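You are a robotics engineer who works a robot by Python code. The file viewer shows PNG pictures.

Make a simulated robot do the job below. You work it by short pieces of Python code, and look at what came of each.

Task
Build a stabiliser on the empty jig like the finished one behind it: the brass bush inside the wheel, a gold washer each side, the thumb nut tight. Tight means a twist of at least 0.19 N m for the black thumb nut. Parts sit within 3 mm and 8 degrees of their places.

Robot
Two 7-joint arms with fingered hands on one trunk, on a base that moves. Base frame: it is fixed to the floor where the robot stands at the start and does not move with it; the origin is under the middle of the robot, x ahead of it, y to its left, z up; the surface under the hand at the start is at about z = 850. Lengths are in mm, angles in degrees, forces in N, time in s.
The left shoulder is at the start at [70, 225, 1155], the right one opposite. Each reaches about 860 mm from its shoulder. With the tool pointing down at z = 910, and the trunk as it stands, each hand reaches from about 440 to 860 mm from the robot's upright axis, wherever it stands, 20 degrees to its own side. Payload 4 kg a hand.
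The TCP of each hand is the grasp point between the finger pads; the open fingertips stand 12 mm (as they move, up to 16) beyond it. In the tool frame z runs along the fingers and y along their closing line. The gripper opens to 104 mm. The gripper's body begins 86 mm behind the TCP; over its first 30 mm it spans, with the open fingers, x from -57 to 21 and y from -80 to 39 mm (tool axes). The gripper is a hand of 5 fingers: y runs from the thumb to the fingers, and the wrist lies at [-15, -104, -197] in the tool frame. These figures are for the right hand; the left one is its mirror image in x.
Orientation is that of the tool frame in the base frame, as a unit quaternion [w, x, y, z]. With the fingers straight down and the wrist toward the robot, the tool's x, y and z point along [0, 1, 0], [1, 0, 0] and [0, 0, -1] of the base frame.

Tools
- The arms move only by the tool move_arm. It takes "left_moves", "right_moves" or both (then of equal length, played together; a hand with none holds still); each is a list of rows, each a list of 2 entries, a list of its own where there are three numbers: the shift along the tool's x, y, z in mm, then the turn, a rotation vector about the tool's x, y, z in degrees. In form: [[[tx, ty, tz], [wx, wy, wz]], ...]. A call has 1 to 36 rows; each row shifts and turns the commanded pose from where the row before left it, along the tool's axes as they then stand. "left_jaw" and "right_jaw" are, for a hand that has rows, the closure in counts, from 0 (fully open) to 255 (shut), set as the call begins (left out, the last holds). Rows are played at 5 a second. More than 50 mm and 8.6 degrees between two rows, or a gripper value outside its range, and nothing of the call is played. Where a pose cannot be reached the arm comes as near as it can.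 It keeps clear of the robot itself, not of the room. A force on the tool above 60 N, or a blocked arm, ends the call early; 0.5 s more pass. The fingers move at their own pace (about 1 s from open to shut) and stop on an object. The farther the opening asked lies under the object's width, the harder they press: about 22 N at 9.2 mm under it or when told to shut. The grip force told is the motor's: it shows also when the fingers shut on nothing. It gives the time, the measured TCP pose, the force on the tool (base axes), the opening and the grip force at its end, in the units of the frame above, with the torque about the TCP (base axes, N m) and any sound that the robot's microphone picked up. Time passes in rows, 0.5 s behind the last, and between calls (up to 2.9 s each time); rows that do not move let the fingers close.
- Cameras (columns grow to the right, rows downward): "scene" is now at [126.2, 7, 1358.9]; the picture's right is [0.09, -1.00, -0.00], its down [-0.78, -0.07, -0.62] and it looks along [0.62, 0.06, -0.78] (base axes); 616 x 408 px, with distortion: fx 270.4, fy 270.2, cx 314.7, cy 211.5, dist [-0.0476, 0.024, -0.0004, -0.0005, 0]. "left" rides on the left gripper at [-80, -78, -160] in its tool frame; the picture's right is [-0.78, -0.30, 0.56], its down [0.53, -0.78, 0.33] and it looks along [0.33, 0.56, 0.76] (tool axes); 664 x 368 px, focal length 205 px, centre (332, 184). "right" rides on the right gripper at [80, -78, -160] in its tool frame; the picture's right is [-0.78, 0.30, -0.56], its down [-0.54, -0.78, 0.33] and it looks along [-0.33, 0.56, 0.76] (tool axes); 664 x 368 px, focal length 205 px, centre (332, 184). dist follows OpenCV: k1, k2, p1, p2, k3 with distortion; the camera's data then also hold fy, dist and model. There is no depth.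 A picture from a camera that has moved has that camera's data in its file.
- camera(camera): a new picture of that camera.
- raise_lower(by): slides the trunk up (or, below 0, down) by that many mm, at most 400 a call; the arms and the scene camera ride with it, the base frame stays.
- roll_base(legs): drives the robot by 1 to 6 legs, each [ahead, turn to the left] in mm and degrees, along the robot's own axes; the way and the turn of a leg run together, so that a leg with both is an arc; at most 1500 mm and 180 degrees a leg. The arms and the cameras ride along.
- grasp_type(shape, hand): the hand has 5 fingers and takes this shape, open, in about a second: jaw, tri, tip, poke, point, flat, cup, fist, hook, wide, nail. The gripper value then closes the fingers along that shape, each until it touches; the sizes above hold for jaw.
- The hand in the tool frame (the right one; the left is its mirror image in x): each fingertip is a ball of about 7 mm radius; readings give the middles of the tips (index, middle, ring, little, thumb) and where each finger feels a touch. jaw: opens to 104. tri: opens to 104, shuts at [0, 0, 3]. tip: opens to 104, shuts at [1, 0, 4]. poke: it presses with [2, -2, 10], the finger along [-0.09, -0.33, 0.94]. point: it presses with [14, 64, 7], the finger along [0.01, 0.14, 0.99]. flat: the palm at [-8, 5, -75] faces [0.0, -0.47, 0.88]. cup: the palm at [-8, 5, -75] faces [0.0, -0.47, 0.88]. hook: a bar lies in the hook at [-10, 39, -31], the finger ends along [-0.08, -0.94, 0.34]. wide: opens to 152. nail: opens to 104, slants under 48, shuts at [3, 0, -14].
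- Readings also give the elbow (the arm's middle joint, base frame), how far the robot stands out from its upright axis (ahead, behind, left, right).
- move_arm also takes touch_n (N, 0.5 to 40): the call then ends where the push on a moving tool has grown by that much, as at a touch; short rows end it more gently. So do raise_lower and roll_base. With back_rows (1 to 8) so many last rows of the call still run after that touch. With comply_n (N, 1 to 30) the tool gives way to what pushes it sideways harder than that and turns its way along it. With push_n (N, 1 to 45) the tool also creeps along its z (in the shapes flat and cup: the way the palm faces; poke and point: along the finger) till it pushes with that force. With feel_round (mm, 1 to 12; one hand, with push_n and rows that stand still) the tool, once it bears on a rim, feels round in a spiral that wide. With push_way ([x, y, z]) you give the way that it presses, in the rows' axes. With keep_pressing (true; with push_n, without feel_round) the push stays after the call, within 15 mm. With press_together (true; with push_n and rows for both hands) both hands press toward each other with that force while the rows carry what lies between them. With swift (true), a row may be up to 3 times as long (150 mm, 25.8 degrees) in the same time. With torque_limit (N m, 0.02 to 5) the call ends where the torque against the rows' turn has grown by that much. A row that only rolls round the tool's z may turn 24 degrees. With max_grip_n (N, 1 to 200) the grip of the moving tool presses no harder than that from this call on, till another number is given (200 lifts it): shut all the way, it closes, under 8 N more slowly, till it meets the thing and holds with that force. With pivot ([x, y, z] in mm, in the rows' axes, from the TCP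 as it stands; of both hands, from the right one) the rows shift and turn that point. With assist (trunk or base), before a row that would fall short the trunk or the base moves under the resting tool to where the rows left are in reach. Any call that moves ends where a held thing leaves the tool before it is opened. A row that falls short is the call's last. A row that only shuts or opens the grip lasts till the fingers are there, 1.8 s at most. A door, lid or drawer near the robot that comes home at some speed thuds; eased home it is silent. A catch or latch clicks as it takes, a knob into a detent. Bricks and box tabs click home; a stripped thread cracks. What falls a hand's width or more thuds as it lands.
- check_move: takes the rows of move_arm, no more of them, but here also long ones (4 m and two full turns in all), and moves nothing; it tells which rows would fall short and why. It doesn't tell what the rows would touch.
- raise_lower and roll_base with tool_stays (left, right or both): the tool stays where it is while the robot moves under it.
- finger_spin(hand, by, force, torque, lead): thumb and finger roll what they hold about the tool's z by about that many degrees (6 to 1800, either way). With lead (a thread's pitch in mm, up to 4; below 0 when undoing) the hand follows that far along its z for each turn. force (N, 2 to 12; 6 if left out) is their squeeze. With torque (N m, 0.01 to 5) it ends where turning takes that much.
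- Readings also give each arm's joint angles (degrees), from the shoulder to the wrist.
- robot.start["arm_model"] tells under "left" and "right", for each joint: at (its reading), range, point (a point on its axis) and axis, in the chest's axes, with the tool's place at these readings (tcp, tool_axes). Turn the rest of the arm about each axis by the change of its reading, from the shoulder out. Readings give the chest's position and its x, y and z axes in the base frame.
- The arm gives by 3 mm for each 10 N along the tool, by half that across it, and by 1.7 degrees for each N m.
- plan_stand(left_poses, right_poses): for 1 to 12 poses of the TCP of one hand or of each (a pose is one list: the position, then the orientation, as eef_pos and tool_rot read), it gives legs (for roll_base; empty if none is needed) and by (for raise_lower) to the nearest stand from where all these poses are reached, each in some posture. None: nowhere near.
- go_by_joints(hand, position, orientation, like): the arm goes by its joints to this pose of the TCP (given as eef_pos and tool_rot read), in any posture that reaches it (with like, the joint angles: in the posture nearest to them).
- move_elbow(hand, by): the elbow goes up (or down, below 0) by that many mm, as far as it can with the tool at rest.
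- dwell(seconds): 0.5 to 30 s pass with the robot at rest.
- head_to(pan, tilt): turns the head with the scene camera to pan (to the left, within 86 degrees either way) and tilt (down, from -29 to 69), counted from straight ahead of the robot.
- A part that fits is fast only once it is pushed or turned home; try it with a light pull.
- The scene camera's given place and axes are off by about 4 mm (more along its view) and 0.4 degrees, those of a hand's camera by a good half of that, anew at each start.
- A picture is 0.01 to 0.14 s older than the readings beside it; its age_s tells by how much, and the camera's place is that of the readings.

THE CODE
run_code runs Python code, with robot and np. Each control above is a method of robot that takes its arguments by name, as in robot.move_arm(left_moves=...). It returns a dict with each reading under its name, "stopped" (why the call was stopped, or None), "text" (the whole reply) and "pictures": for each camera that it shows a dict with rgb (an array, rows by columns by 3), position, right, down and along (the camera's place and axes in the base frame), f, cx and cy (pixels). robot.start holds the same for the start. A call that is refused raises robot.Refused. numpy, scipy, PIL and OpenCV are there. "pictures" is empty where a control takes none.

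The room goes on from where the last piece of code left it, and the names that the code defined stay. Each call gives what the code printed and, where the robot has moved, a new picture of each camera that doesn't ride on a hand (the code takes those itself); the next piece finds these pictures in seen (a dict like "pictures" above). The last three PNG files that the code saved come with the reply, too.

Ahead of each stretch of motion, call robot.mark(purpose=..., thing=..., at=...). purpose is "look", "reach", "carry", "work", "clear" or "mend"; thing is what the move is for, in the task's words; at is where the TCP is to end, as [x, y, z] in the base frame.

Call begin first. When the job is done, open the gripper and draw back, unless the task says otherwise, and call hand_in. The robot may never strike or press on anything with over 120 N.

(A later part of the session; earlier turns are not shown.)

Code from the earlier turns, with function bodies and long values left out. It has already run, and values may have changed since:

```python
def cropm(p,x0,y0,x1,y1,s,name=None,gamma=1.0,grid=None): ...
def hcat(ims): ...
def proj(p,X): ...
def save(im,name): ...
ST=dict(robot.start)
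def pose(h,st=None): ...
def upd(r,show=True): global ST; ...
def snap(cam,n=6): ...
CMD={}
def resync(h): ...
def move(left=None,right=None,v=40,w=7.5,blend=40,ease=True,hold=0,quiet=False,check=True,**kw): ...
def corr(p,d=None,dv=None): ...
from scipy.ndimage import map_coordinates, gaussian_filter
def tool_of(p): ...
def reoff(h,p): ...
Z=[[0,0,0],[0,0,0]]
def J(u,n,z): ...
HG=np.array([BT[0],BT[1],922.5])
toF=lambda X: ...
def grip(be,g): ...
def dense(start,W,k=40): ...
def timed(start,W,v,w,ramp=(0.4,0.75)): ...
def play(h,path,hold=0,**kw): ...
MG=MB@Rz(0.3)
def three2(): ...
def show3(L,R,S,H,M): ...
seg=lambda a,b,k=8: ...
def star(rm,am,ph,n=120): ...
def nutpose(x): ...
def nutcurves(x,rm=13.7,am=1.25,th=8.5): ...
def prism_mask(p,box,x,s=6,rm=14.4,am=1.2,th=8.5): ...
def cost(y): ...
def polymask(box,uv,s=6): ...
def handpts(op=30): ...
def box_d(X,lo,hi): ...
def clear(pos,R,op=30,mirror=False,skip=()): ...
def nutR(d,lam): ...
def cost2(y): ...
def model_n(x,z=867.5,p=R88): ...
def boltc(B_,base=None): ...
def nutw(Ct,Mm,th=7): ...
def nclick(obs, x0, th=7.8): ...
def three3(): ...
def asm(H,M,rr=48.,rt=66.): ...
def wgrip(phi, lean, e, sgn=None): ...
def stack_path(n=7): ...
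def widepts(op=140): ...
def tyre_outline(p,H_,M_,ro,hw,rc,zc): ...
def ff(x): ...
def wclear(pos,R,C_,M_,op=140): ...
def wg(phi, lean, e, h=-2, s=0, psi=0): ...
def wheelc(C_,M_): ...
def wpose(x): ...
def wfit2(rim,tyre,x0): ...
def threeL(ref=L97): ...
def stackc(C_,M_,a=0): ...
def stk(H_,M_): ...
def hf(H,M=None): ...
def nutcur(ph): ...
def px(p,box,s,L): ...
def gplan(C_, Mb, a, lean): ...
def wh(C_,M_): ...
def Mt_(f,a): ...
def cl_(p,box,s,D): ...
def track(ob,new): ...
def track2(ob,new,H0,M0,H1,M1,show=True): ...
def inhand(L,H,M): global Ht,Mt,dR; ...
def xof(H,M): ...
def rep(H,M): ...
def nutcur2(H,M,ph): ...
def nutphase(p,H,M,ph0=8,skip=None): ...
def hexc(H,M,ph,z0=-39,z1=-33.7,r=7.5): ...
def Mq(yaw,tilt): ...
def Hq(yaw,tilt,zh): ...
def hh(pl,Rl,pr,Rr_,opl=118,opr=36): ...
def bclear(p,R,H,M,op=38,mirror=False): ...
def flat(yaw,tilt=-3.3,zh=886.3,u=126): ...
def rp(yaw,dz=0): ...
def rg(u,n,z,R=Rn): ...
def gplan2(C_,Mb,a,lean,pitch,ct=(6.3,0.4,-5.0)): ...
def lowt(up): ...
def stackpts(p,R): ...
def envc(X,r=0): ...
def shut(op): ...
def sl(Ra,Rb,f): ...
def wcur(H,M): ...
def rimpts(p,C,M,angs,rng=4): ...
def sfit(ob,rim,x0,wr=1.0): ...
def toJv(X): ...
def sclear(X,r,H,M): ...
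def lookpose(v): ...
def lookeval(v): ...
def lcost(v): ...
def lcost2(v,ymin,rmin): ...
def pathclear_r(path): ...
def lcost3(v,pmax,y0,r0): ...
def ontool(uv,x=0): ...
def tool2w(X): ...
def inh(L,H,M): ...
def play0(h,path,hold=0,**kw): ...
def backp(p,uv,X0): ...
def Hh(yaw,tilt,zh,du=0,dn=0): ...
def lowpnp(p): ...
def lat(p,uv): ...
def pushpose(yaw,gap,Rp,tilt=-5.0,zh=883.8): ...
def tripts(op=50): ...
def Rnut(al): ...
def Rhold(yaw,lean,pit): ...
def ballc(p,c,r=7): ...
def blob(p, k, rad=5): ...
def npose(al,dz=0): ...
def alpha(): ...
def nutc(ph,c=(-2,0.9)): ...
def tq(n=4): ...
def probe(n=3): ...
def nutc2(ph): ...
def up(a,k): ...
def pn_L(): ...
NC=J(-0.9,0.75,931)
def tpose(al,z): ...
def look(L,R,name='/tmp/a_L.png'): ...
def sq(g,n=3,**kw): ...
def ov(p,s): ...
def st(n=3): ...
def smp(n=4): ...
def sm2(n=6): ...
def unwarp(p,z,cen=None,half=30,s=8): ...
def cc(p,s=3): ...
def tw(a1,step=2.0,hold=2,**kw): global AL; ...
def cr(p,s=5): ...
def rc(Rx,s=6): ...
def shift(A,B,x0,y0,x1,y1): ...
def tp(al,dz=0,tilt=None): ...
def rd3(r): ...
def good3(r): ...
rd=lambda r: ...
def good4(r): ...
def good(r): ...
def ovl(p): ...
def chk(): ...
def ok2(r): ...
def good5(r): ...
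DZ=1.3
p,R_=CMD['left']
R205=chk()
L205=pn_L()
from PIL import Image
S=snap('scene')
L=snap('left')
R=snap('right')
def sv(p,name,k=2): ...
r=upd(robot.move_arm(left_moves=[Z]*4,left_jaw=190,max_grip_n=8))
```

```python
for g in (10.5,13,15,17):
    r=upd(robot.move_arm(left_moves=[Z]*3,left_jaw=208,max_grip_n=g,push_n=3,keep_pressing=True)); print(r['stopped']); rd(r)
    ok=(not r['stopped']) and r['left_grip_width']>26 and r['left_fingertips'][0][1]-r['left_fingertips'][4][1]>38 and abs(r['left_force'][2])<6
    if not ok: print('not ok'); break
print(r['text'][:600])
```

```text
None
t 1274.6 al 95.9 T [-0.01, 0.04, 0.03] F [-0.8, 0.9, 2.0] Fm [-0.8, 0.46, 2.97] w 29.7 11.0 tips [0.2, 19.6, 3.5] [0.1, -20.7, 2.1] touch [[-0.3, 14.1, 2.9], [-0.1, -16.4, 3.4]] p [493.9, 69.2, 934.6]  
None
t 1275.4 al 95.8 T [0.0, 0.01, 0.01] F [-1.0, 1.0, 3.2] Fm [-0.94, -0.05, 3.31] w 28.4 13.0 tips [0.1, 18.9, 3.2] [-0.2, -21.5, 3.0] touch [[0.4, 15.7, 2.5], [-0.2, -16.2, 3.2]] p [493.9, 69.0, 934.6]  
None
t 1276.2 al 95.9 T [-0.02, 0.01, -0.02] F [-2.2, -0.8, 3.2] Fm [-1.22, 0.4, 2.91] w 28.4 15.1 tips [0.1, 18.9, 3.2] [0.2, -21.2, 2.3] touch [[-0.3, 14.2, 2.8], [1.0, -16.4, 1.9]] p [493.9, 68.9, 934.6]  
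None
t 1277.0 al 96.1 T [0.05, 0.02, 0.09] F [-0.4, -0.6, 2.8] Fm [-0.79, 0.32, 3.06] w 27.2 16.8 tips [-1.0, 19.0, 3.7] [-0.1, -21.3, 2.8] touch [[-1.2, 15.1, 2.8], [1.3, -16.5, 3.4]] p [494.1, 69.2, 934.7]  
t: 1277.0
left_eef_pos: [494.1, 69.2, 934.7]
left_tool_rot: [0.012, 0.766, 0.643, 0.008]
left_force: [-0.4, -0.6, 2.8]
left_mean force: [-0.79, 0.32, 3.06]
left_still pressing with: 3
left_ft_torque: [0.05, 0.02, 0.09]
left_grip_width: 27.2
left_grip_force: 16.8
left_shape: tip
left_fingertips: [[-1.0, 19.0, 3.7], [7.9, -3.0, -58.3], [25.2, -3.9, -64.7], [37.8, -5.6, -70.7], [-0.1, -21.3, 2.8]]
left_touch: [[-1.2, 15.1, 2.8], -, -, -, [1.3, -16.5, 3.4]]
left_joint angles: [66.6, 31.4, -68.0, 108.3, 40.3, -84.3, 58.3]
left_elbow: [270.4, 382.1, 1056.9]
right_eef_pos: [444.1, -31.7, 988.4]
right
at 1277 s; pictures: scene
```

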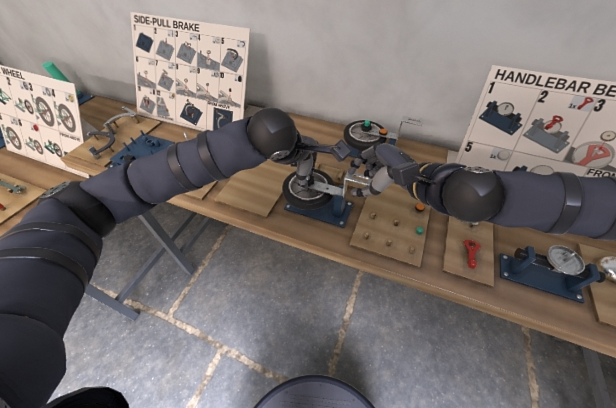

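```python
rows=[[[0,0,0],[0,0,5.0]],[[0,0,0],[0,0,4.0]],[[0,0,0],[0,0,2.0]]]
r=upd(robot.move_arm(left_moves=rows,pivot=[0,-0.7,3.3],torque_limit=0.15,push_n=3,keep_pressing=True)); print(r['stopped']); rd(r)
r1=r
r=upd(robot.move_arm(left_moves=[Z]*2,push_n=3,keep_pressing=True)); print(r['stopped']); rd(r)
r2=r
r=upd(robot.move_arm(left_moves=[Z]*3,left_jaw=165,max_grip_n=8)); print(r['stopped']); rd(r)
resync('left'); AL=alpha()
Rx=chk()
```

```text
None
t 1278.1 al 85.2 T [0.02, 0.01, 0.01] F [0.7, 3.1, 1.2] Fm None w 22.6 11.6 tips [0.0, 16.1, 3.2] [1.2, -17.9, 1.9] touch [[-0.2, 15.6, 3.1], [-0.1, -15.1, 2.4]] p [494.0, 70.6, 932.8]  
None
t 1279.0 al 85.0 T [0.02, -0.04, 0.03] F [0.8, 2.6, 2.9] Fm [-0.16, 3.27, 2.55] w 22.3 6.2 tips [0.0, 16.1, 3.2] [1.4, -18.4, 2.0] touch [[-1.3, 14.8, 3.3], [-0.5, -14.7, 1.4]] p [493.2, 69.9, 933.0]  
None
t 1280.6 al 85.0 T [-0.02, -0.02, -0.03] F [0.9, 0.2, 0.4] Fm [0.3, 1.12, 0.84] w 38.0 0.0 tips [-0.1, 26.5, 4.4] [-0.6, -26.5, 3.1] touch [] p [492.0, 68.9, 932.2]  
nut (array([0.05, 0.04]), 0.98) plate (array([-0.19,  0.02]), 0.99) flat (array([0.14, 0.15]), 0.98) tyre (array([0.53, 0.26]), 0.98)
at 1281 s; pictures: scene
```

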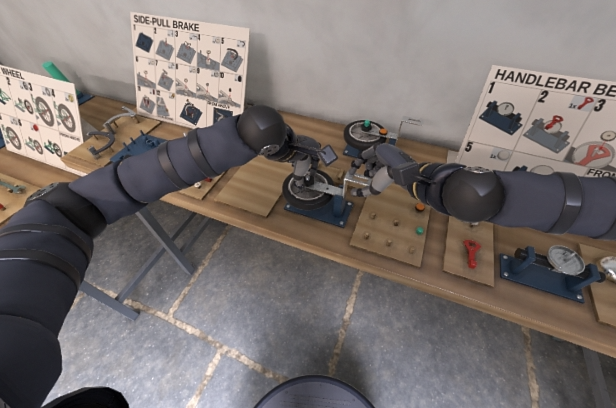

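```python
L=pn_L(); R=snap('right'); look(L,R)
print(nutphase(L,HG,MG,-3.4))
```

```text
jig s4 [ 0.5 -0.4] 66; m s2 [ 0.2 -0.4] 15; pnp n 2 [0.13, 0.43, -0.14, 0.02, 0.0, 0.02] rms px 0.07
[-0.27  0.37 -4.58 14.21] rms 0.353 1487
[-0.27  0.37 -4.58 14.21]
at 1281 s; pictures: a_L.png
```

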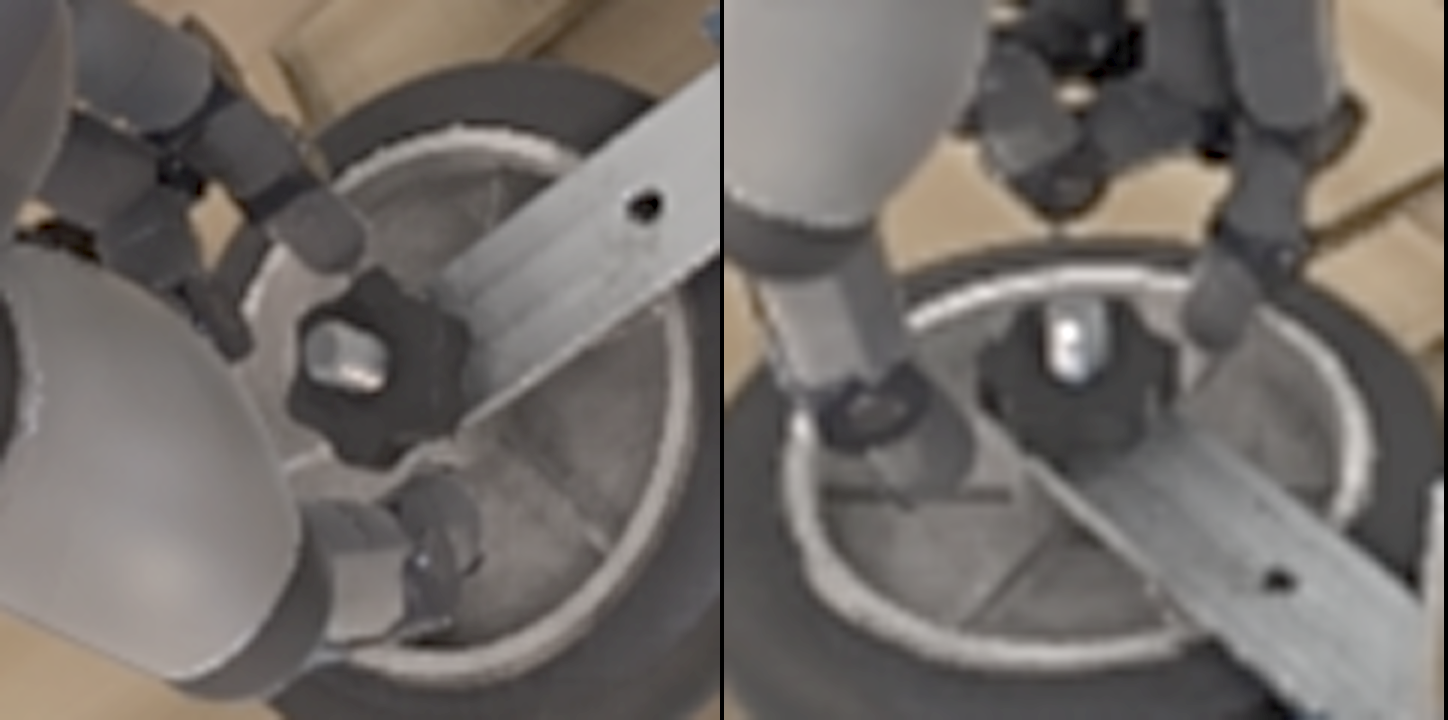

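```python
L=pn_L(); reoff('left',L)
AL=92; move(left=[tp(AL,DZ)],v=10,w=4,check=False,quiet=True,hold=0)
r=upd(robot.move_arm(left_moves=[Z]*4,left_jaw=190,max_grip_n=8)); print(r['stopped']); rd(r); print(good5(r))
LH0=snap('left'); RH0=snap('right')
```

```text
jig s4 [ 0.5 -0.4] 66; m s2 [ 0.2 -0.5] 15; pnp n 2 [0.13, 0.43, -0.14, 0.02, 0.0, 0.02] rms px 0.06
tool [493.97  68.31 931.34] reading [492.   68.9 932.2] rot err [ 0.09 -0.15 -0.04]
None
t 1283.4 al 91.8 T [0.01, 0.02, 0.03] F [-0.5, 0.3, 1.0] Fm [-0.99, 0.09, 0.02] w 27.1 2.7 tips [-0.2, 20.9, 3.9] [0.4, -21.1, 2.2] touch [[-1.4, 16.7, 3.8], [0.1, -16.1, 2.6]] p [493.8, 68.1, 936.2]  
True
at 1283 s; pictures: scene
```

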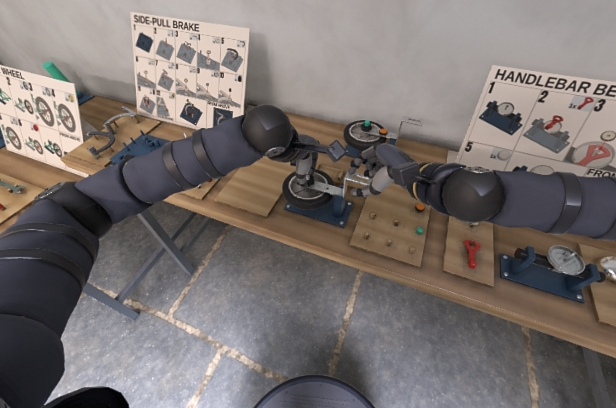

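```python
def hard(r): return (not r['stopped']) and r['left_fingertips'][0][1]-r['left_fingertips'][4][1]>37.5 and abs(r['left_force'][2])<7
LOG=[]
def stp(g,deg,n=1,push=3,jaw=208):
    rows=[[[0,0,0],[0,0,deg/n]]]*n+[Z]
    r=upd(robot.move_arm(left_moves=rows,left_jaw=jaw,max_grip_n=g,pivot=[0,-0.7,3.3],push_n=push,keep_pressing=True)); LOG.append(r)
    print('g',g,'deg',deg,r['stopped'] or '',end=' '); rd(r); return r
seq=[(10.5,0),(10.5,1.5),(10.5,1.0),(12,0),(12,1.0),(13.5,0),(13.5,1.0),(15,0),(15,1.0),(15,0.7)]
for g,d in seq:
    r=stp(g,d)
    if not hard(r): print('sunk'); break
    if r['left_ft_torque'][2]>0.22: print('reached'); break
LS=snap('left'); RS=snap('right')
c=proj(corr(LH0),NC)[0].astype(int); cR=proj(RH0,NC)[0].astype(int)
save(hcat([cropm(p,c[0]-45,c[1]-45,c[0]+45,c[1]+45,8,gamma=0.6) for p in (LH0,LS)]),'/tmp/a_L.png')
save(hcat([cropm(p,cR[0]-36,cR[1]-36,cR[0]+36,cR[1]+36,10,gamma=0.6) for p in (RH0,RS)]),'/tmp/a_R.png')
```

```text
g 10.5 deg 0  t 1284.7 al 91.8 T [0.0, 0.0, 0.03] F [-1.9, 0.5, 3.4] Fm [-1.48, 0.32, 2.89] w 26.6 10.8 tips [-1.3, 16.4, 3.7] [-0.4, -17.9, 2.5] touch [[-0.5, 15.3, 2.7], [-0.3, -16.1, 1.5]] p [494.5, 68.1, 934.9]  
sunk
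at 1285 s; pictures: scene, a_L.png, a_R.png
```

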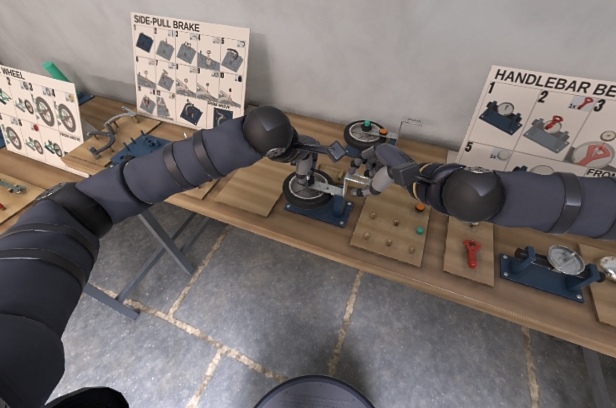

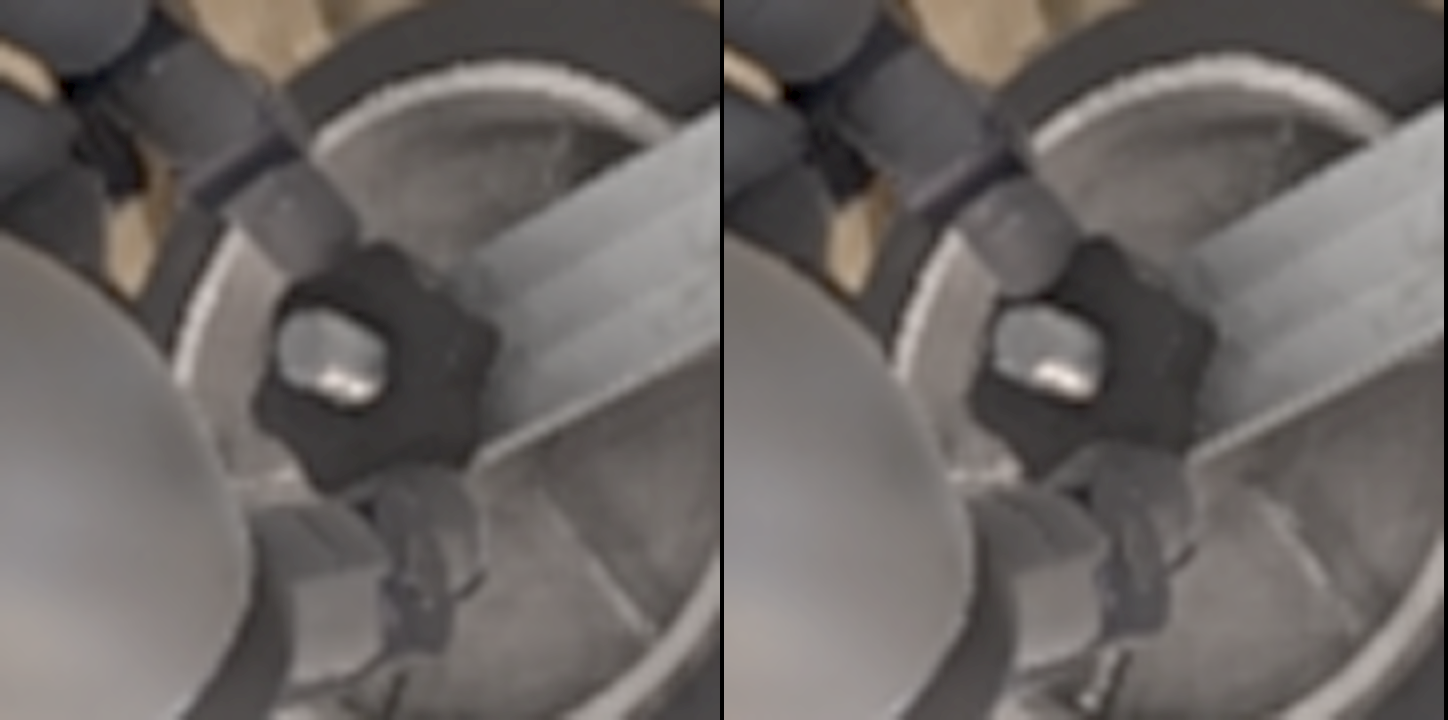

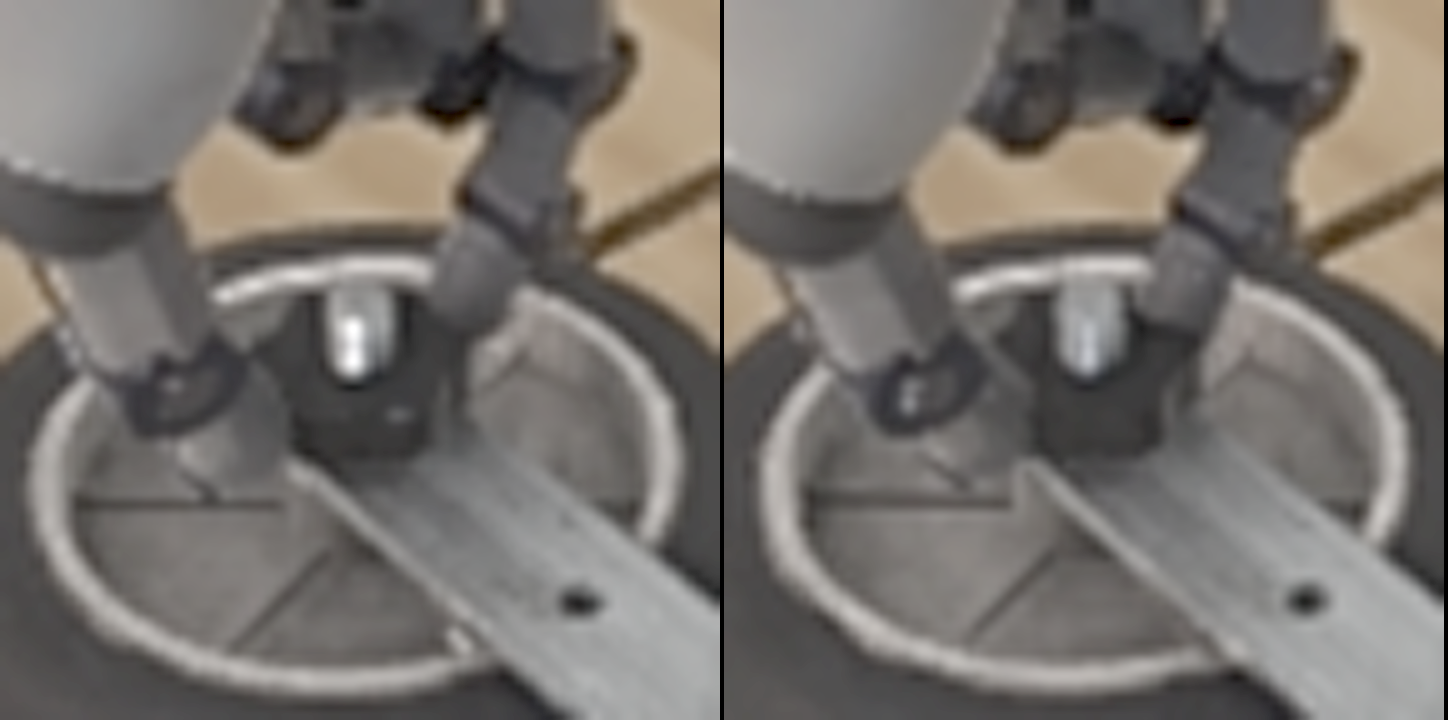

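```python
for i in range(3):
    r=upd(robot.move_arm(left_moves=[Z]*3,push_n=3,keep_pressing=True)); rd(r)
for d in (2,2,2):
    r=stp(10.5,d)
    if r['stopped'] or abs(r['left_force'][2])>7: break
```

```text
t 1285.5 al 92.0 T [-0.01, -0.02, 0.1] F [-0.5, 0.5, 1.4] Fm [-0.99, 0.59, 2.43] w 26.2 10.6 tips [-1.3, 16.4, 3.7] [-1.0, -16.6, 2.1] touch [[-1.1, 15.6, 2.8], [0.6, -14.9, 2.2]] p [494.2, 68.1, 934.8]  
t 1286.3 al 92.0 T [-0.03, 0.01, 0.05] F [-0.3, 0.4, 2.4] Fm [-1.15, 0.6, 2.65] w 26.2 10.2 tips [-1.3, 16.4, 3.7] [-1.0, -16.6, 2.1] touch [[-0.2, 15.6, 2.3], [0.7, -15.4, 1.9]] p [494.3, 68.1, 934.7]  
t 1287.1 al 92.0 T [0.0, 0.0, 0.04] F [-1.2, 0.3, 2.8] Fm [-1.02, 0.45, 3.01] w 26.5 10.6 tips [-1.3, 16.4, 3.7] [-1.0, -16.6, 2.1] touch [[-0.8, 16.0, 2.9], [-0.6, -14.8, 2.1]] p [494.3, 68.1, 934.7]  
g 10.5 deg 2  t 1287.7 al 90.4 T [0.0, -0.04, 0.05] F [-0.6, 1.2, 1.9] Fm None w 26.4 10.6 tips [-1.3, 16.4, 3.7] [-1.0, -16.6, 2.1] touch [[-1.3, 16.7, 3.3], [-0.2, -15.1, 1.9]] p [493.9, 67.5, 933.6]  
g 10.5 deg 2  t 1288.6 al 88.0 T [0.03, 0.02, 0.04] F [-2.1, 0.8, 3.5] Fm None w 26.3 10.5 tips [0.2, 17.6, 2.9] [-1.0, -16.6, 2.1] touch [[-1.6, 15.7, 2.8], [-1.5, -15.1, 1.5]] p [493.9, 67.6, 933.5]  
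g 10.5 deg 2  t 1289.3 al 86.3 T [-0.01, 0.04, 0.09] F [-0.5, 3.9, 2.6] Fm None w 26.3 10.4 tips [0.2, 17.6, 2.9] [-2.3, -16.8, 1.9] touch [[-1.5, 15.3, 2.2], [-0.8, -15.1, 1.6]] p [493.9, 67.6, 933.5]
at 1289 s; pictures: scene
```

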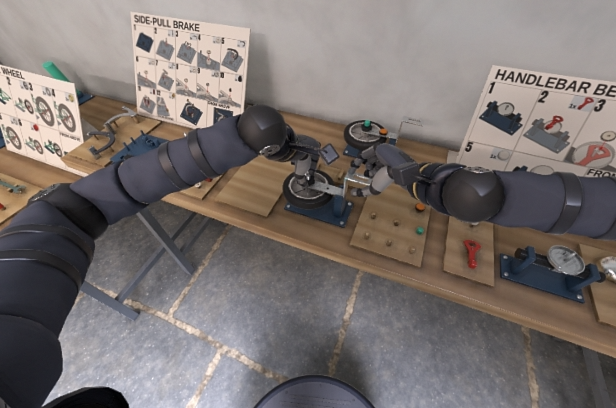

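```python
for d in (2,2,2,2,2):
    r=stp(10.5,d)
    if r['stopped'] or abs(r['left_force'][2])>7 or np.hypot(*r['left_force'][:2])>6.5: break
Rx=chk()
```

```text
g 10.5 deg 2  t 1290.1 al 84.0 T [-0.01, 0.02, 0.07] F [-0.8, 3.3, 2.8] Fm None w 25.2 10.0 tips [-0.2, 18.3, 2.9] [-0.8, -17.4, 2.0] touch [[-1.6, 15.6, 3.0], [-2.7, -14.2, 2.4]] p [495.0, 69.6, 934.5]  
g 10.5 deg 2  t 1290.7 al 82.0 T [0.03, 0.02, 0.16] F [-1.3, 2.6, 2.7] Fm None w 25.2 10.3 tips [-0.2, 18.3, 2.9] [-2.8, -16.6, 2.1] touch [[-1.3, 17.3, 3.0], [-2.6, -15.3, 2.4]] p [495.2, 70.0, 934.5]  
g 10.5 deg 2  t 1291.3 al 80.2 T [0.03, -0.01, 0.07] F [-0.3, 2.6, 3.2] Fm None w 25.1 10.4 tips [-0.2, 18.3, 2.9] [-2.8, -16.6, 2.1] touch [[0.6, 17.0, 3.1], [-2.5, -14.9, 1.5]] p [495.4, 69.9, 934.5]  
g 10.5 deg 2  t 1291.9 al 78.5 T [0.03, 0.0, 0.14] F [-0.4, 2.5, 3.3] Fm None w 24.7 11.1 tips [-0.4, 17.6, 2.8] [-2.8, -16.6, 2.1] touch [[0.0, 15.9, 3.4], [-2.1, -15.0, 2.8]] p [494.4, 69.9, 933.4]  
g 10.5 deg 2  t 1292.8 al 76.3 T [0.03, 0.0, 0.16] F [0.7, 3.2, 2.4] Fm None w 24.3 10.8 tips [-0.4, 17.6, 2.8] [-2.8, -16.6, 2.1] touch [[-0.3, 17.3, 2.7], [-1.3, -15.7, 2.8]] p [494.3, 70.1, 933.4]  
nut (array([ 1.28, -0.51]), 0.96) plate (array([0.14, 0.32]), 0.98) flat (array([ 1.17, -0.7 ]), 0.94) tyre (array([ 1.89, -0.73]), 0.96)
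at 1293 s; pictures: scene
```

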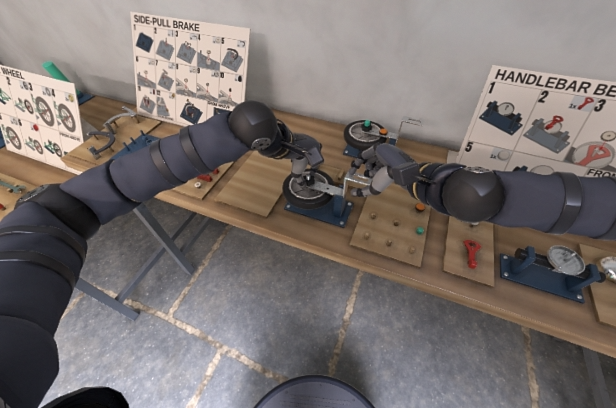

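```python
L=pn_L(); R=snap('right'); look(L,R)
print(nutphase(L,HG,MG,-6))
c=proj(corr(L),NC)[0].astype(int)
save(hcat([cropm(p,225,195,345,315,6,gamma=0.7) for p in (RH0,R)]),'/tmp/a_R.png')
```

```text
jig s4 [0.8 0.5] 60; m s2 [ 0.2 -0.1] 14; pnp n 2 [0.7, -0.06, -0.1, -0.0, -0.01, 0.02] rms px 0.12
[-0.26  1.95 -4.86 14.15] rms 0.291 1387
[-0.26  1.95 -4.86 14.15]
at 1293 s; pictures: a_L.png, a_R.png
```

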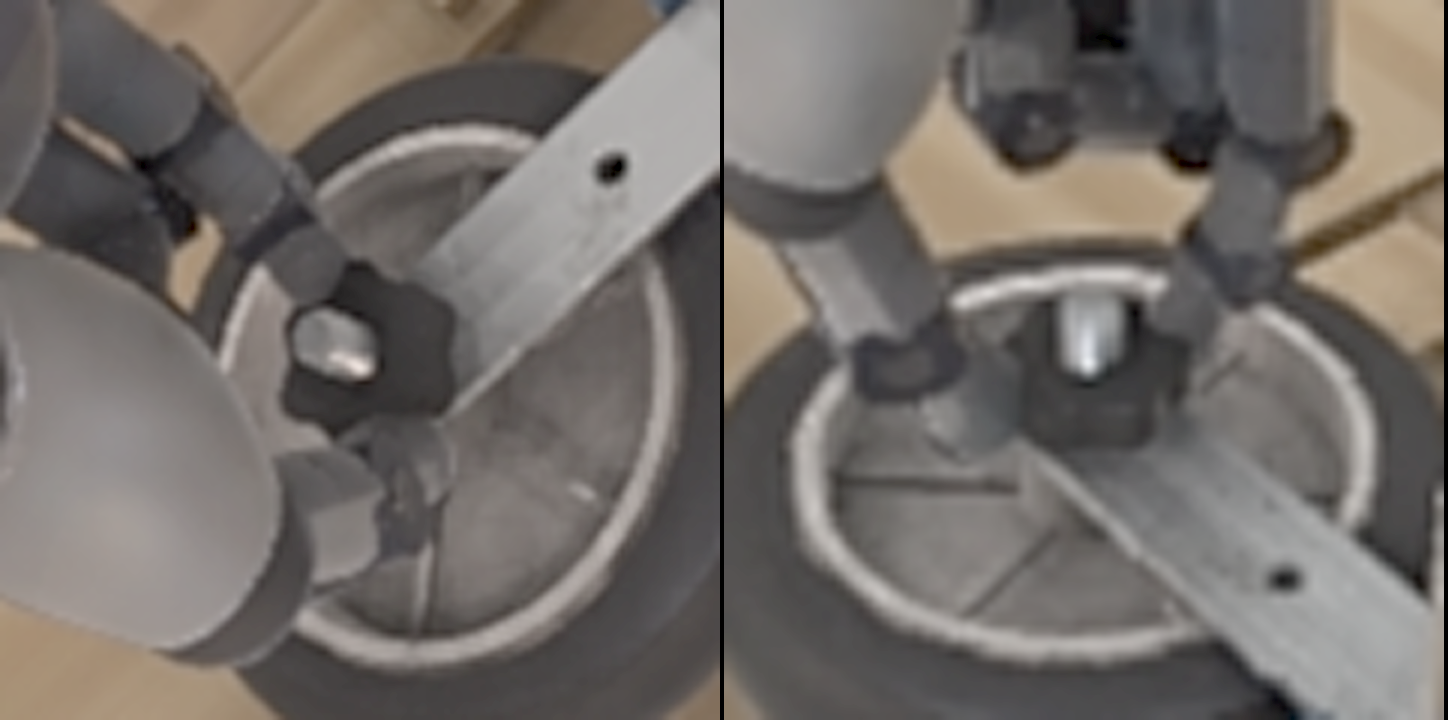

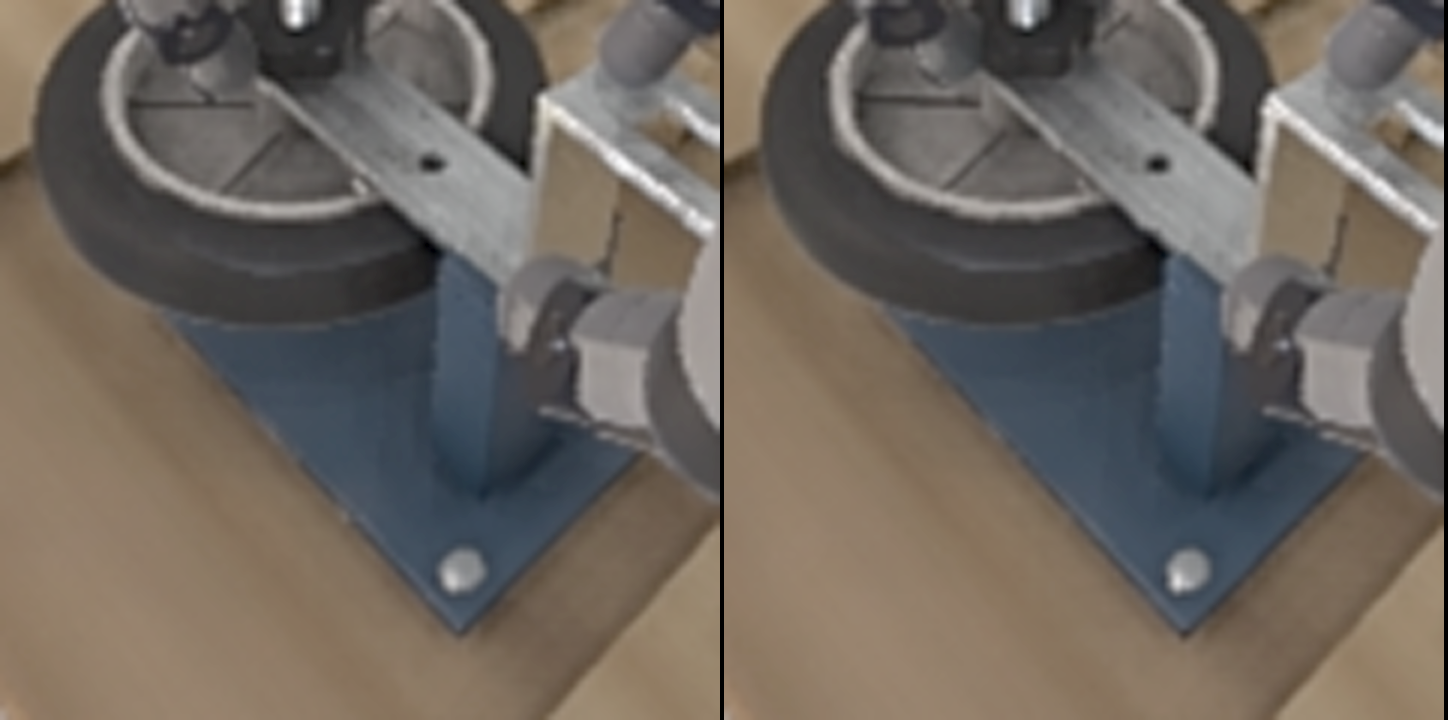

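```python
def safe(r): return not (r['stopped'] or abs(r['left_force'][2])>7.5 or np.hypot(*r['left_force'][:2])>6.5 or r['left_grip_width']<19)
for g,d in [(12.5,0),(12.5,1.5),(14.5,0),(14.5,1.5)]:
    r=stp(g,d,jaw=216)
    if not safe(r) or r['left_ft_torque'][2]>0.25: break
Rx=chk()
```

```text
g 12.5 deg 0  t 1293.4 al 76.2 T [0.0, 0.0, 0.16] F [0.7, 2.6, 3.0] Fm [1.06, 2.86, 2.88] w 24.3 12.6 tips [-0.4, 17.6, 2.8] [-0.7, -17.3, 2.3] touch [[-0.8, 16.6, 3.3], [-1.8, -15.0, 3.3]] p [494.5, 70.2, 933.3]  
g 12.5 deg 1.5  t 1294.3 al 74.7 T [0.01, 0.03, 0.13] F [1.3, 1.7, 3.0] Fm None w 24.7 12.2 tips [-1.4, 17.0, 2.7] [0.2, -16.4, 2.1] touch [[-0.6, 15.1, 3.2], [-0.2, -14.9, 1.8]] p [494.1, 66.3, 934.0]  
g 14.5 deg 0  t 1295.1 al 74.6 T [0.03, -0.04, 0.01] F [-0.7, -0.1, 1.0] Fm [-0.74, 1.2, 2.44] w 24.6 14.4 tips [-1.4, 17.1, 1.9] [2.1, -17.0, 1.6] touch [[-1.7, 15.3, 3.5], [2.5, -14.0, 2.0]] p [492.7, 67.6, 934.5]  
g 14.5 deg 1.5  t 1296.4 al 72.9 T [0.03, 0.05, 0.01] F [-0.9, 0.2, 1.3] Fm None w 21.4 14.3 tips [0.1, 16.5, 3.7] [-0.1, -16.5, 1.9] touch [[0.4, 16.6, 4.0], [-0.3, -14.5, 3.2]] p [494.2, 68.0, 933.1]  
nut (array([ 1.34, -0.3 ]), 0.96) plate (array([ 0.31, -0.07]), 0.99) flat (array([ 1.25, -0.53]), 0.97) tyre (array([ 1.76, -0.65]), 0.97)
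at 1301 s; pictures: scene
```

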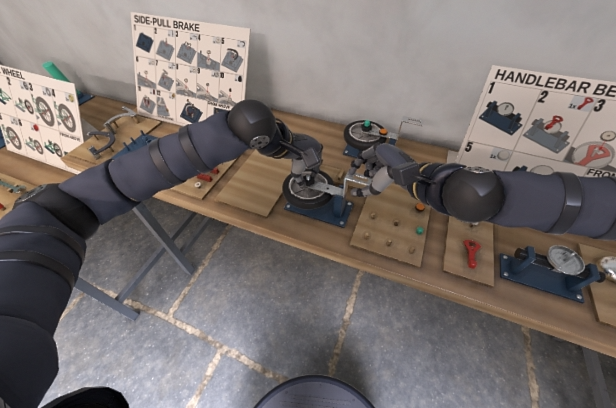

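```python
PL=[];PR=[]
for i in range(4):
    r=upd(robot.move_arm(left_moves=[Z],push_n=3,keep_pressing=True)); rd(r)
    PL.append(snap('left')); PR.append(snap('right'))
c=proj(corr(L),NC)[0].astype(int)
save(hcat([cropm(p,c[0]-36,c[1]-45,c[0]+36,c[1]+45,6,gamma=0.6) for p in PL]),'/tmp/a_L.png')
save(hcat([cropm(p,cR[0]-30,cR[1]-36,cR[0]+30,cR[1]+36,7,gamma=0.6) for p in PR]),'/tmp/a_R.png')
A=np.stack([gaussian_filter(p['rgb'].astype(float).mean(2),0.7) for p in PL]); sd=A.std(0)
im=np.clip(sd*25,0,255).astype(np.uint8)
Image.fromarray(im[c[1]-110:c[1]+110,c[0]-130:c[0]+200]).resize((1320,880),Image.NEAREST).save('/tmp/a_D.png')
```

```text
t 1302.8 al 72.9 T [0.0, 0.03, -0.03] F [-1.3, 1.2, 2.3] Fm None w 21.4 13.5 tips [-1.4, 16.2, 3.7] [-0.7, -17.4, 2.8] touch [[-1.7, 15.5, 3.0], [0.2, -15.8, 3.0]] p [493.0, 68.8, 934.5]  
t 1303.2 al 72.9 T [-0.01, 0.02, -0.04] F [-0.7, 0.8, 2.4] Fm None w 22.0 14.2 tips [-1.2, 15.8, 2.7] [0.9, -16.7, 2.8] touch [[-1.6, 14.9, 2.9], [1.2, -16.0, 2.7]] p [492.9, 69.0, 934.4]  
t 1303.8 al 72.9 T [-0.03, 0.01, 0.0] F [-0.6, 1.9, 1.8] Fm None w 22.0 14.6 tips [-1.2, 15.8, 2.7] [0.9, -16.7, 2.8] touch [[-1.2, 15.0, 3.2], [1.1, -16.0, 3.2]] p [492.7, 68.8, 934.3]  
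t 1304.6 al 72.9 T [-0.11, 0.21, -0.06] F [-3.1, 0.1, 6.0] Fm None w 22.2 14.8 tips [-1.8, 17.3, 2.2] [1.0, -17.4, 1.5] touch [[-1.5, 16.1, 3.1], [0.4, -14.8, 2.2]] p [494.7, 67.8, 935.3]
at 1305 s; pictures: scene, a_L.png, a_R.png, a_D.png
```

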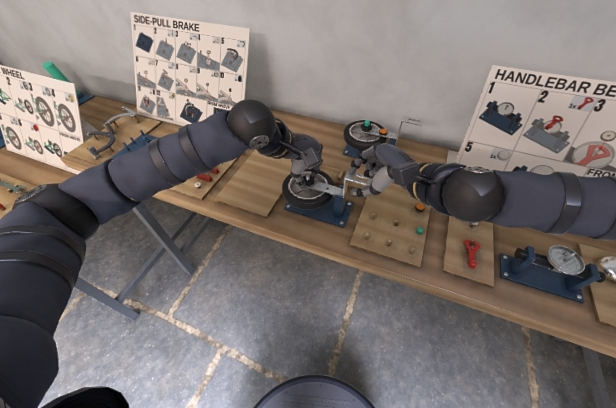

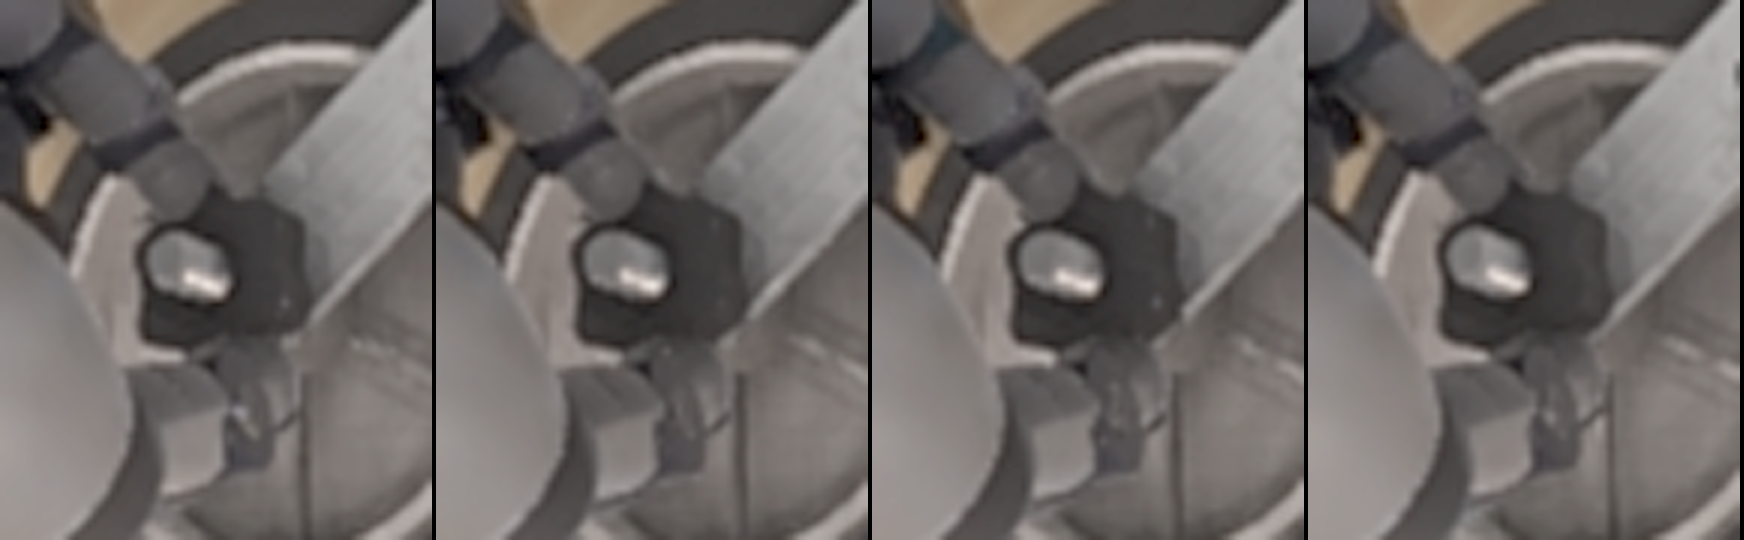

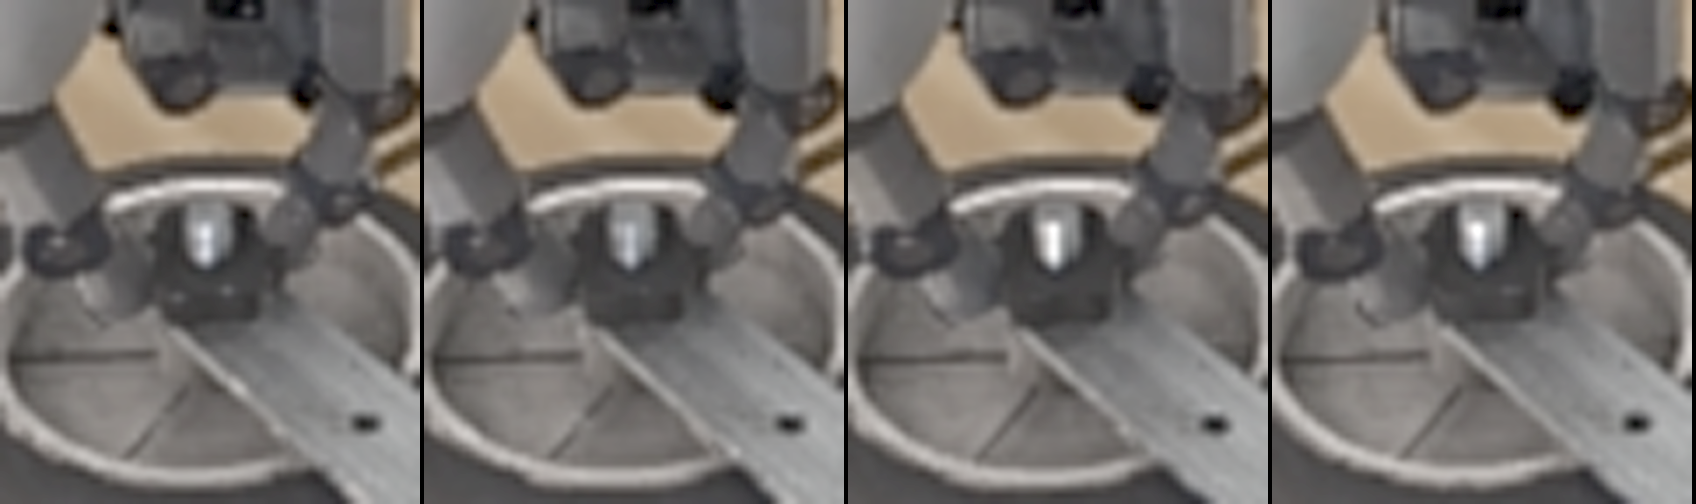

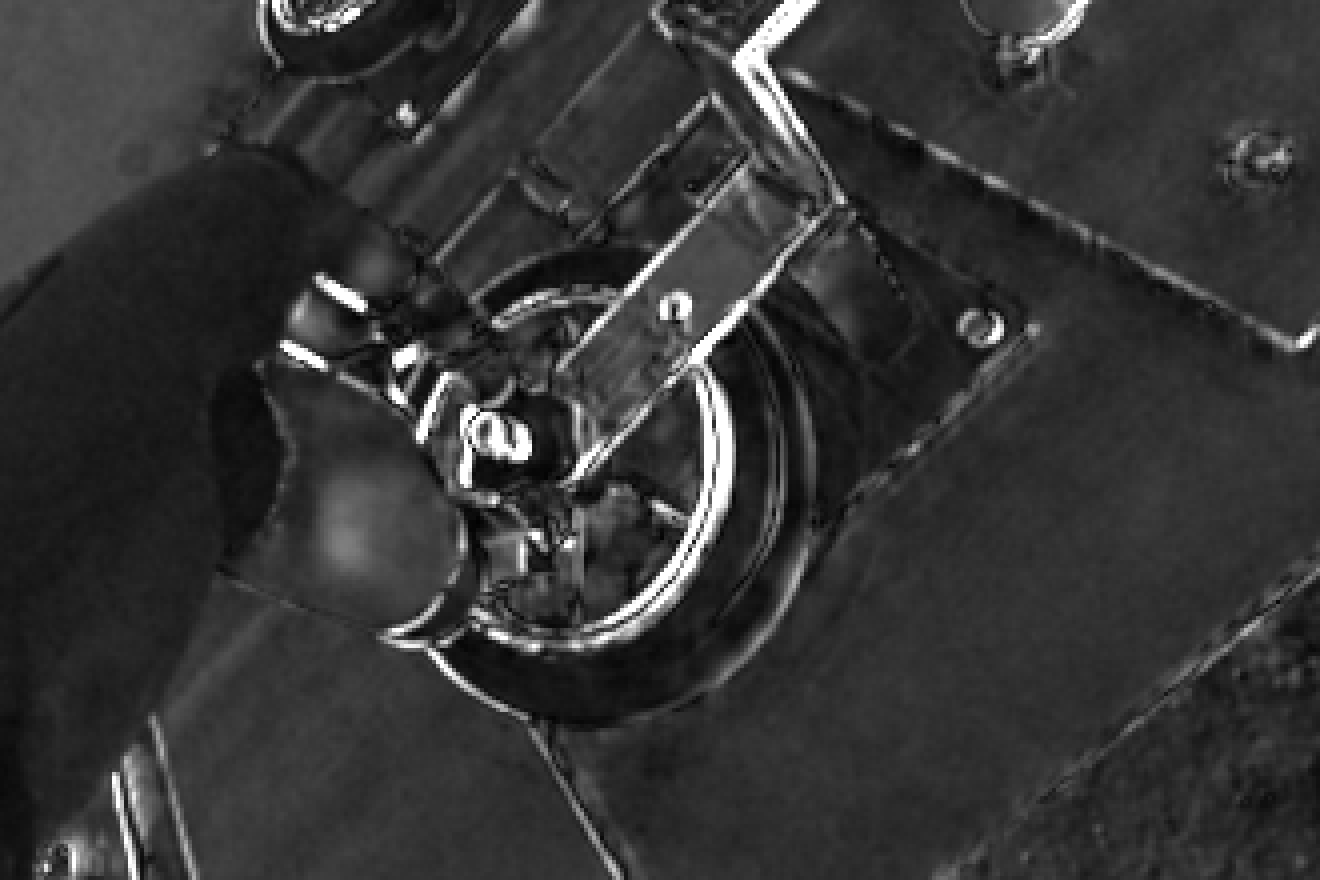

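```python
r=upd(robot.move_arm(left_moves=[Z]*2,left_jaw=165,max_grip_n=8)); print(r['stopped']); rd(r)
resync('left'); L=pn_L(); reoff('left',L); print(nutphase(L,HG,MG,-5)); Rx=chk()
```

```text
None
t 1306.6 al 72.9 T [-0.01, -0.01, -0.01] F [0.6, 0.3, 0.3] Fm [-0.38, 0.31, 1.54] w 39.1 0.0 tips [-0.2, 26.2, 4.6] [0.7, -26.6, 2.5] touch [] p [495.0, 67.4, 932.8]  
jig s4 [-1.4  0.2] 54; m s2 [-0.6 -0. ] 14; pnp n 2 [-0.76, -0.56, -0.15, -0.02, 0.05, -0.0] rms px 0.09
tool [493.91  68.1  932.65] reading [495.   67.4 932.8] rot err [ 0.01 -0.02 -0.2 ]
[-0.99  1.03 -2.79 14.37] rms 0.251 1379
[-0.99  1.03 -2.79 14.37]
nut (array([ 0.03, -0.03]), 0.98) plate (array([-0.15,  0.03]), 0.99) flat (array([-0.02,  0.13]), 0.99) tyre (array([ 0.39, -0.23]), 0.97)
at 1307 s; pictures: scene
```

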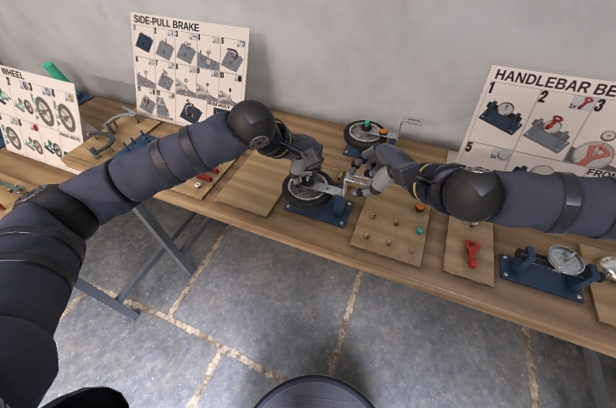

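```python
DZ=1.8; AL=97; print(tp(AL,DZ)[0])
move(left=[tp(AL,DZ)],v=10,w=8,check=False,quiet=True,hold=0)
r=upd(robot.move_arm(left_moves=[Z]*4,left_jaw=190,max_grip_n=8)); rd(r)
def ft(r):
    R_=pose('left')[1]; F=np.array(r.get('left_mean force') or r['left_force']); return R_.T@F
def st2(g,deg,dx=0,dy=0,dz=0,jaw=212,hold=0):
    rows=[[[dx,dy,dz],[0,0,deg]]]+[Z]*hold
    r=upd(robot.move_arm(left_moves=rows,left_jaw=jaw,max_grip_n=g,pivot=[0,-0.7,3.3])); LOG.append(r)
    print('g',round(g,1),'deg',deg,'d',np.round([dx,dy,dz],1),r['stopped'] or '','Ft',ft(r).round(1),end=' '); rd(r); return r
r=st2(10.5,0,hold=1)
for i in range(3):
    F=ft(r); r=st2(10.5,2,float(np.clip(0.3*F[0],-.8,.8)),float(np.clip(0.2*F[1],-.5,.5)))
    if not safe(r): break
```

```text
[494.27  68.22 935.72]
t 1310.4 al 97.0 T [0.0, 0.01, 0.02] F [-1.9, 0.1, 0.0] Fm [-1.21, 0.28, 0.64] w 27.7 2.4 tips [-0.2, 20.9, 4.4] [0.3, -20.6, 3.0] touch [[-1.4, 15.4, 2.9], [0.5, -16.3, 4.0]] p [494.5, 67.9, 938.2]  
g 10.5 deg 0 d [0 0 0]  Ft [-0.2 -1.4 -0.5] t 1311.3 al 97.0 T [0.05, 0.04, 0.0] F [-0.6, -1.0, 1.0] Fm [-1.39, 0.0, 0.48] w 26.2 10.3 tips [-0.5, 20.4, 4.3] [0.5, -20.3, 3.1] touch [[-1.2, 16.6, 2.9], [0.2, -14.8, 3.2]] p [494.6, 67.8, 935.1]  
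g 10.5 deg 2 d [-0.1 -0.3  0. ]  Ft [-0.3 -2.1 -2.7] t 1312.0 al 94.9 T [-0.03, 0.02, 0.02] F [-2.2, 0.1, 2.6] Fm None w 24.1 10.9 tips [-0.5, 15.8, 3.0] [-2.2, -14.4, 2.3] touch [[-0.2, 18.4, 10.0], [-0.8, -12.4, 1.6]] p [494.7, 67.5, 940.6]  
g 10.5 deg 2 d [-0.1 -0.4  0. ]  Ft [  1.1  -5.3 -16.8] t 1313.1 al 93.1 T [0.02, 0.17, -0.03] F [-5.5, 2.4, 16.6] Fm None w 19.6 2.5 tips [-2.3, 12.6, 2.3] [0.6, -9.4, 1.1] touch [[0.0, -3.2, 1.6]] p [492.0, 67.3, 945.1]
at 1313 s; pictures: scene
```

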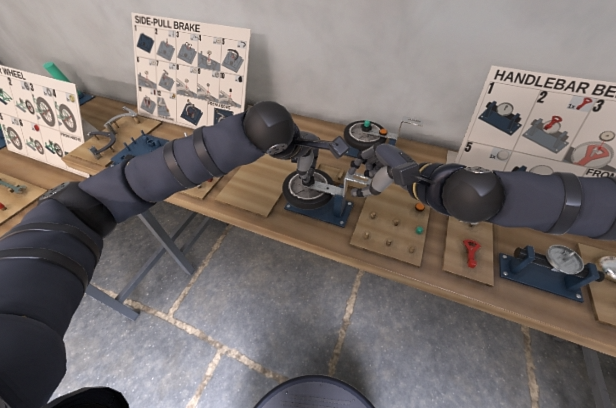

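```python
robot.mark(purpose='mend',thing='black thumb nut',at=[494.3,68.2,947.0])
r=upd(robot.move_arm(left_moves=[[[0,0,-6],[0,0,0]],[[0,0,-5],[0,0,0]]],max_grip_n=5)); print(r['stopped']); rd(r)
r=upd(robot.move_arm(left_moves=[Z]*2,left_jaw=165,max_grip_n=8)); print(r['stopped']); rd(r)
resync('left'); L=pn_L(); reoff('left',L); Rx=chk(); print(nutphase(L,HG,MG,-4)); look(L,Rx)
```

```text
stopped in row 2 (left hand): the held thing left the tool; the commanded pose is now the measured one
t 1313.9 al 92.8 T [0.02, 0.05, -0.02] F [-0.3, 0.2, 3.1] Fm None w 20.0 0.1 tips [-0.9, 22.3, 4.0] [-0.3, -18.9, 2.9] touch [[-0.7, -12.1, 2.4]] p [495.5, 65.8, 947.9]  
None
t 1315.3 al 92.8 T [-0.01, 0.0, -0.01] F [1.1, 0.5, 0.1] Fm [-0.82, 0.04, 0.99] w 36.1 0.1 tips [-0.4, 24.4, 4.8] [0.6, -27.4, 3.4] touch [] p [494.8, 66.0, 945.8]  
jig s4 [-0.7  0.4] 68; m s2 [-0.5  0.1] 16; pnp n 2 [-0.02, -0.56, -0.21, -0.02, 0.02, -0.0] rms px 0.08
tool [495.51  66.6  945.49] reading [494.8  66.  945.8] rot err [-0.04 -0.04 -0.03]
nut (array([0.04, 0.05]), 0.99) plate (array([-0.12,  0.15]), 0.99) flat (array([ 1.27, -0.41]), 0.96) tyre (array([ 0.31, -0.25]), 0.99)
[-0.97  0.78 -2.05 14.42] rms 0.281 1322
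[-0.97  0.78 -2.05 14.42]
at 1315 s; pictures: scene, a_L.png
```

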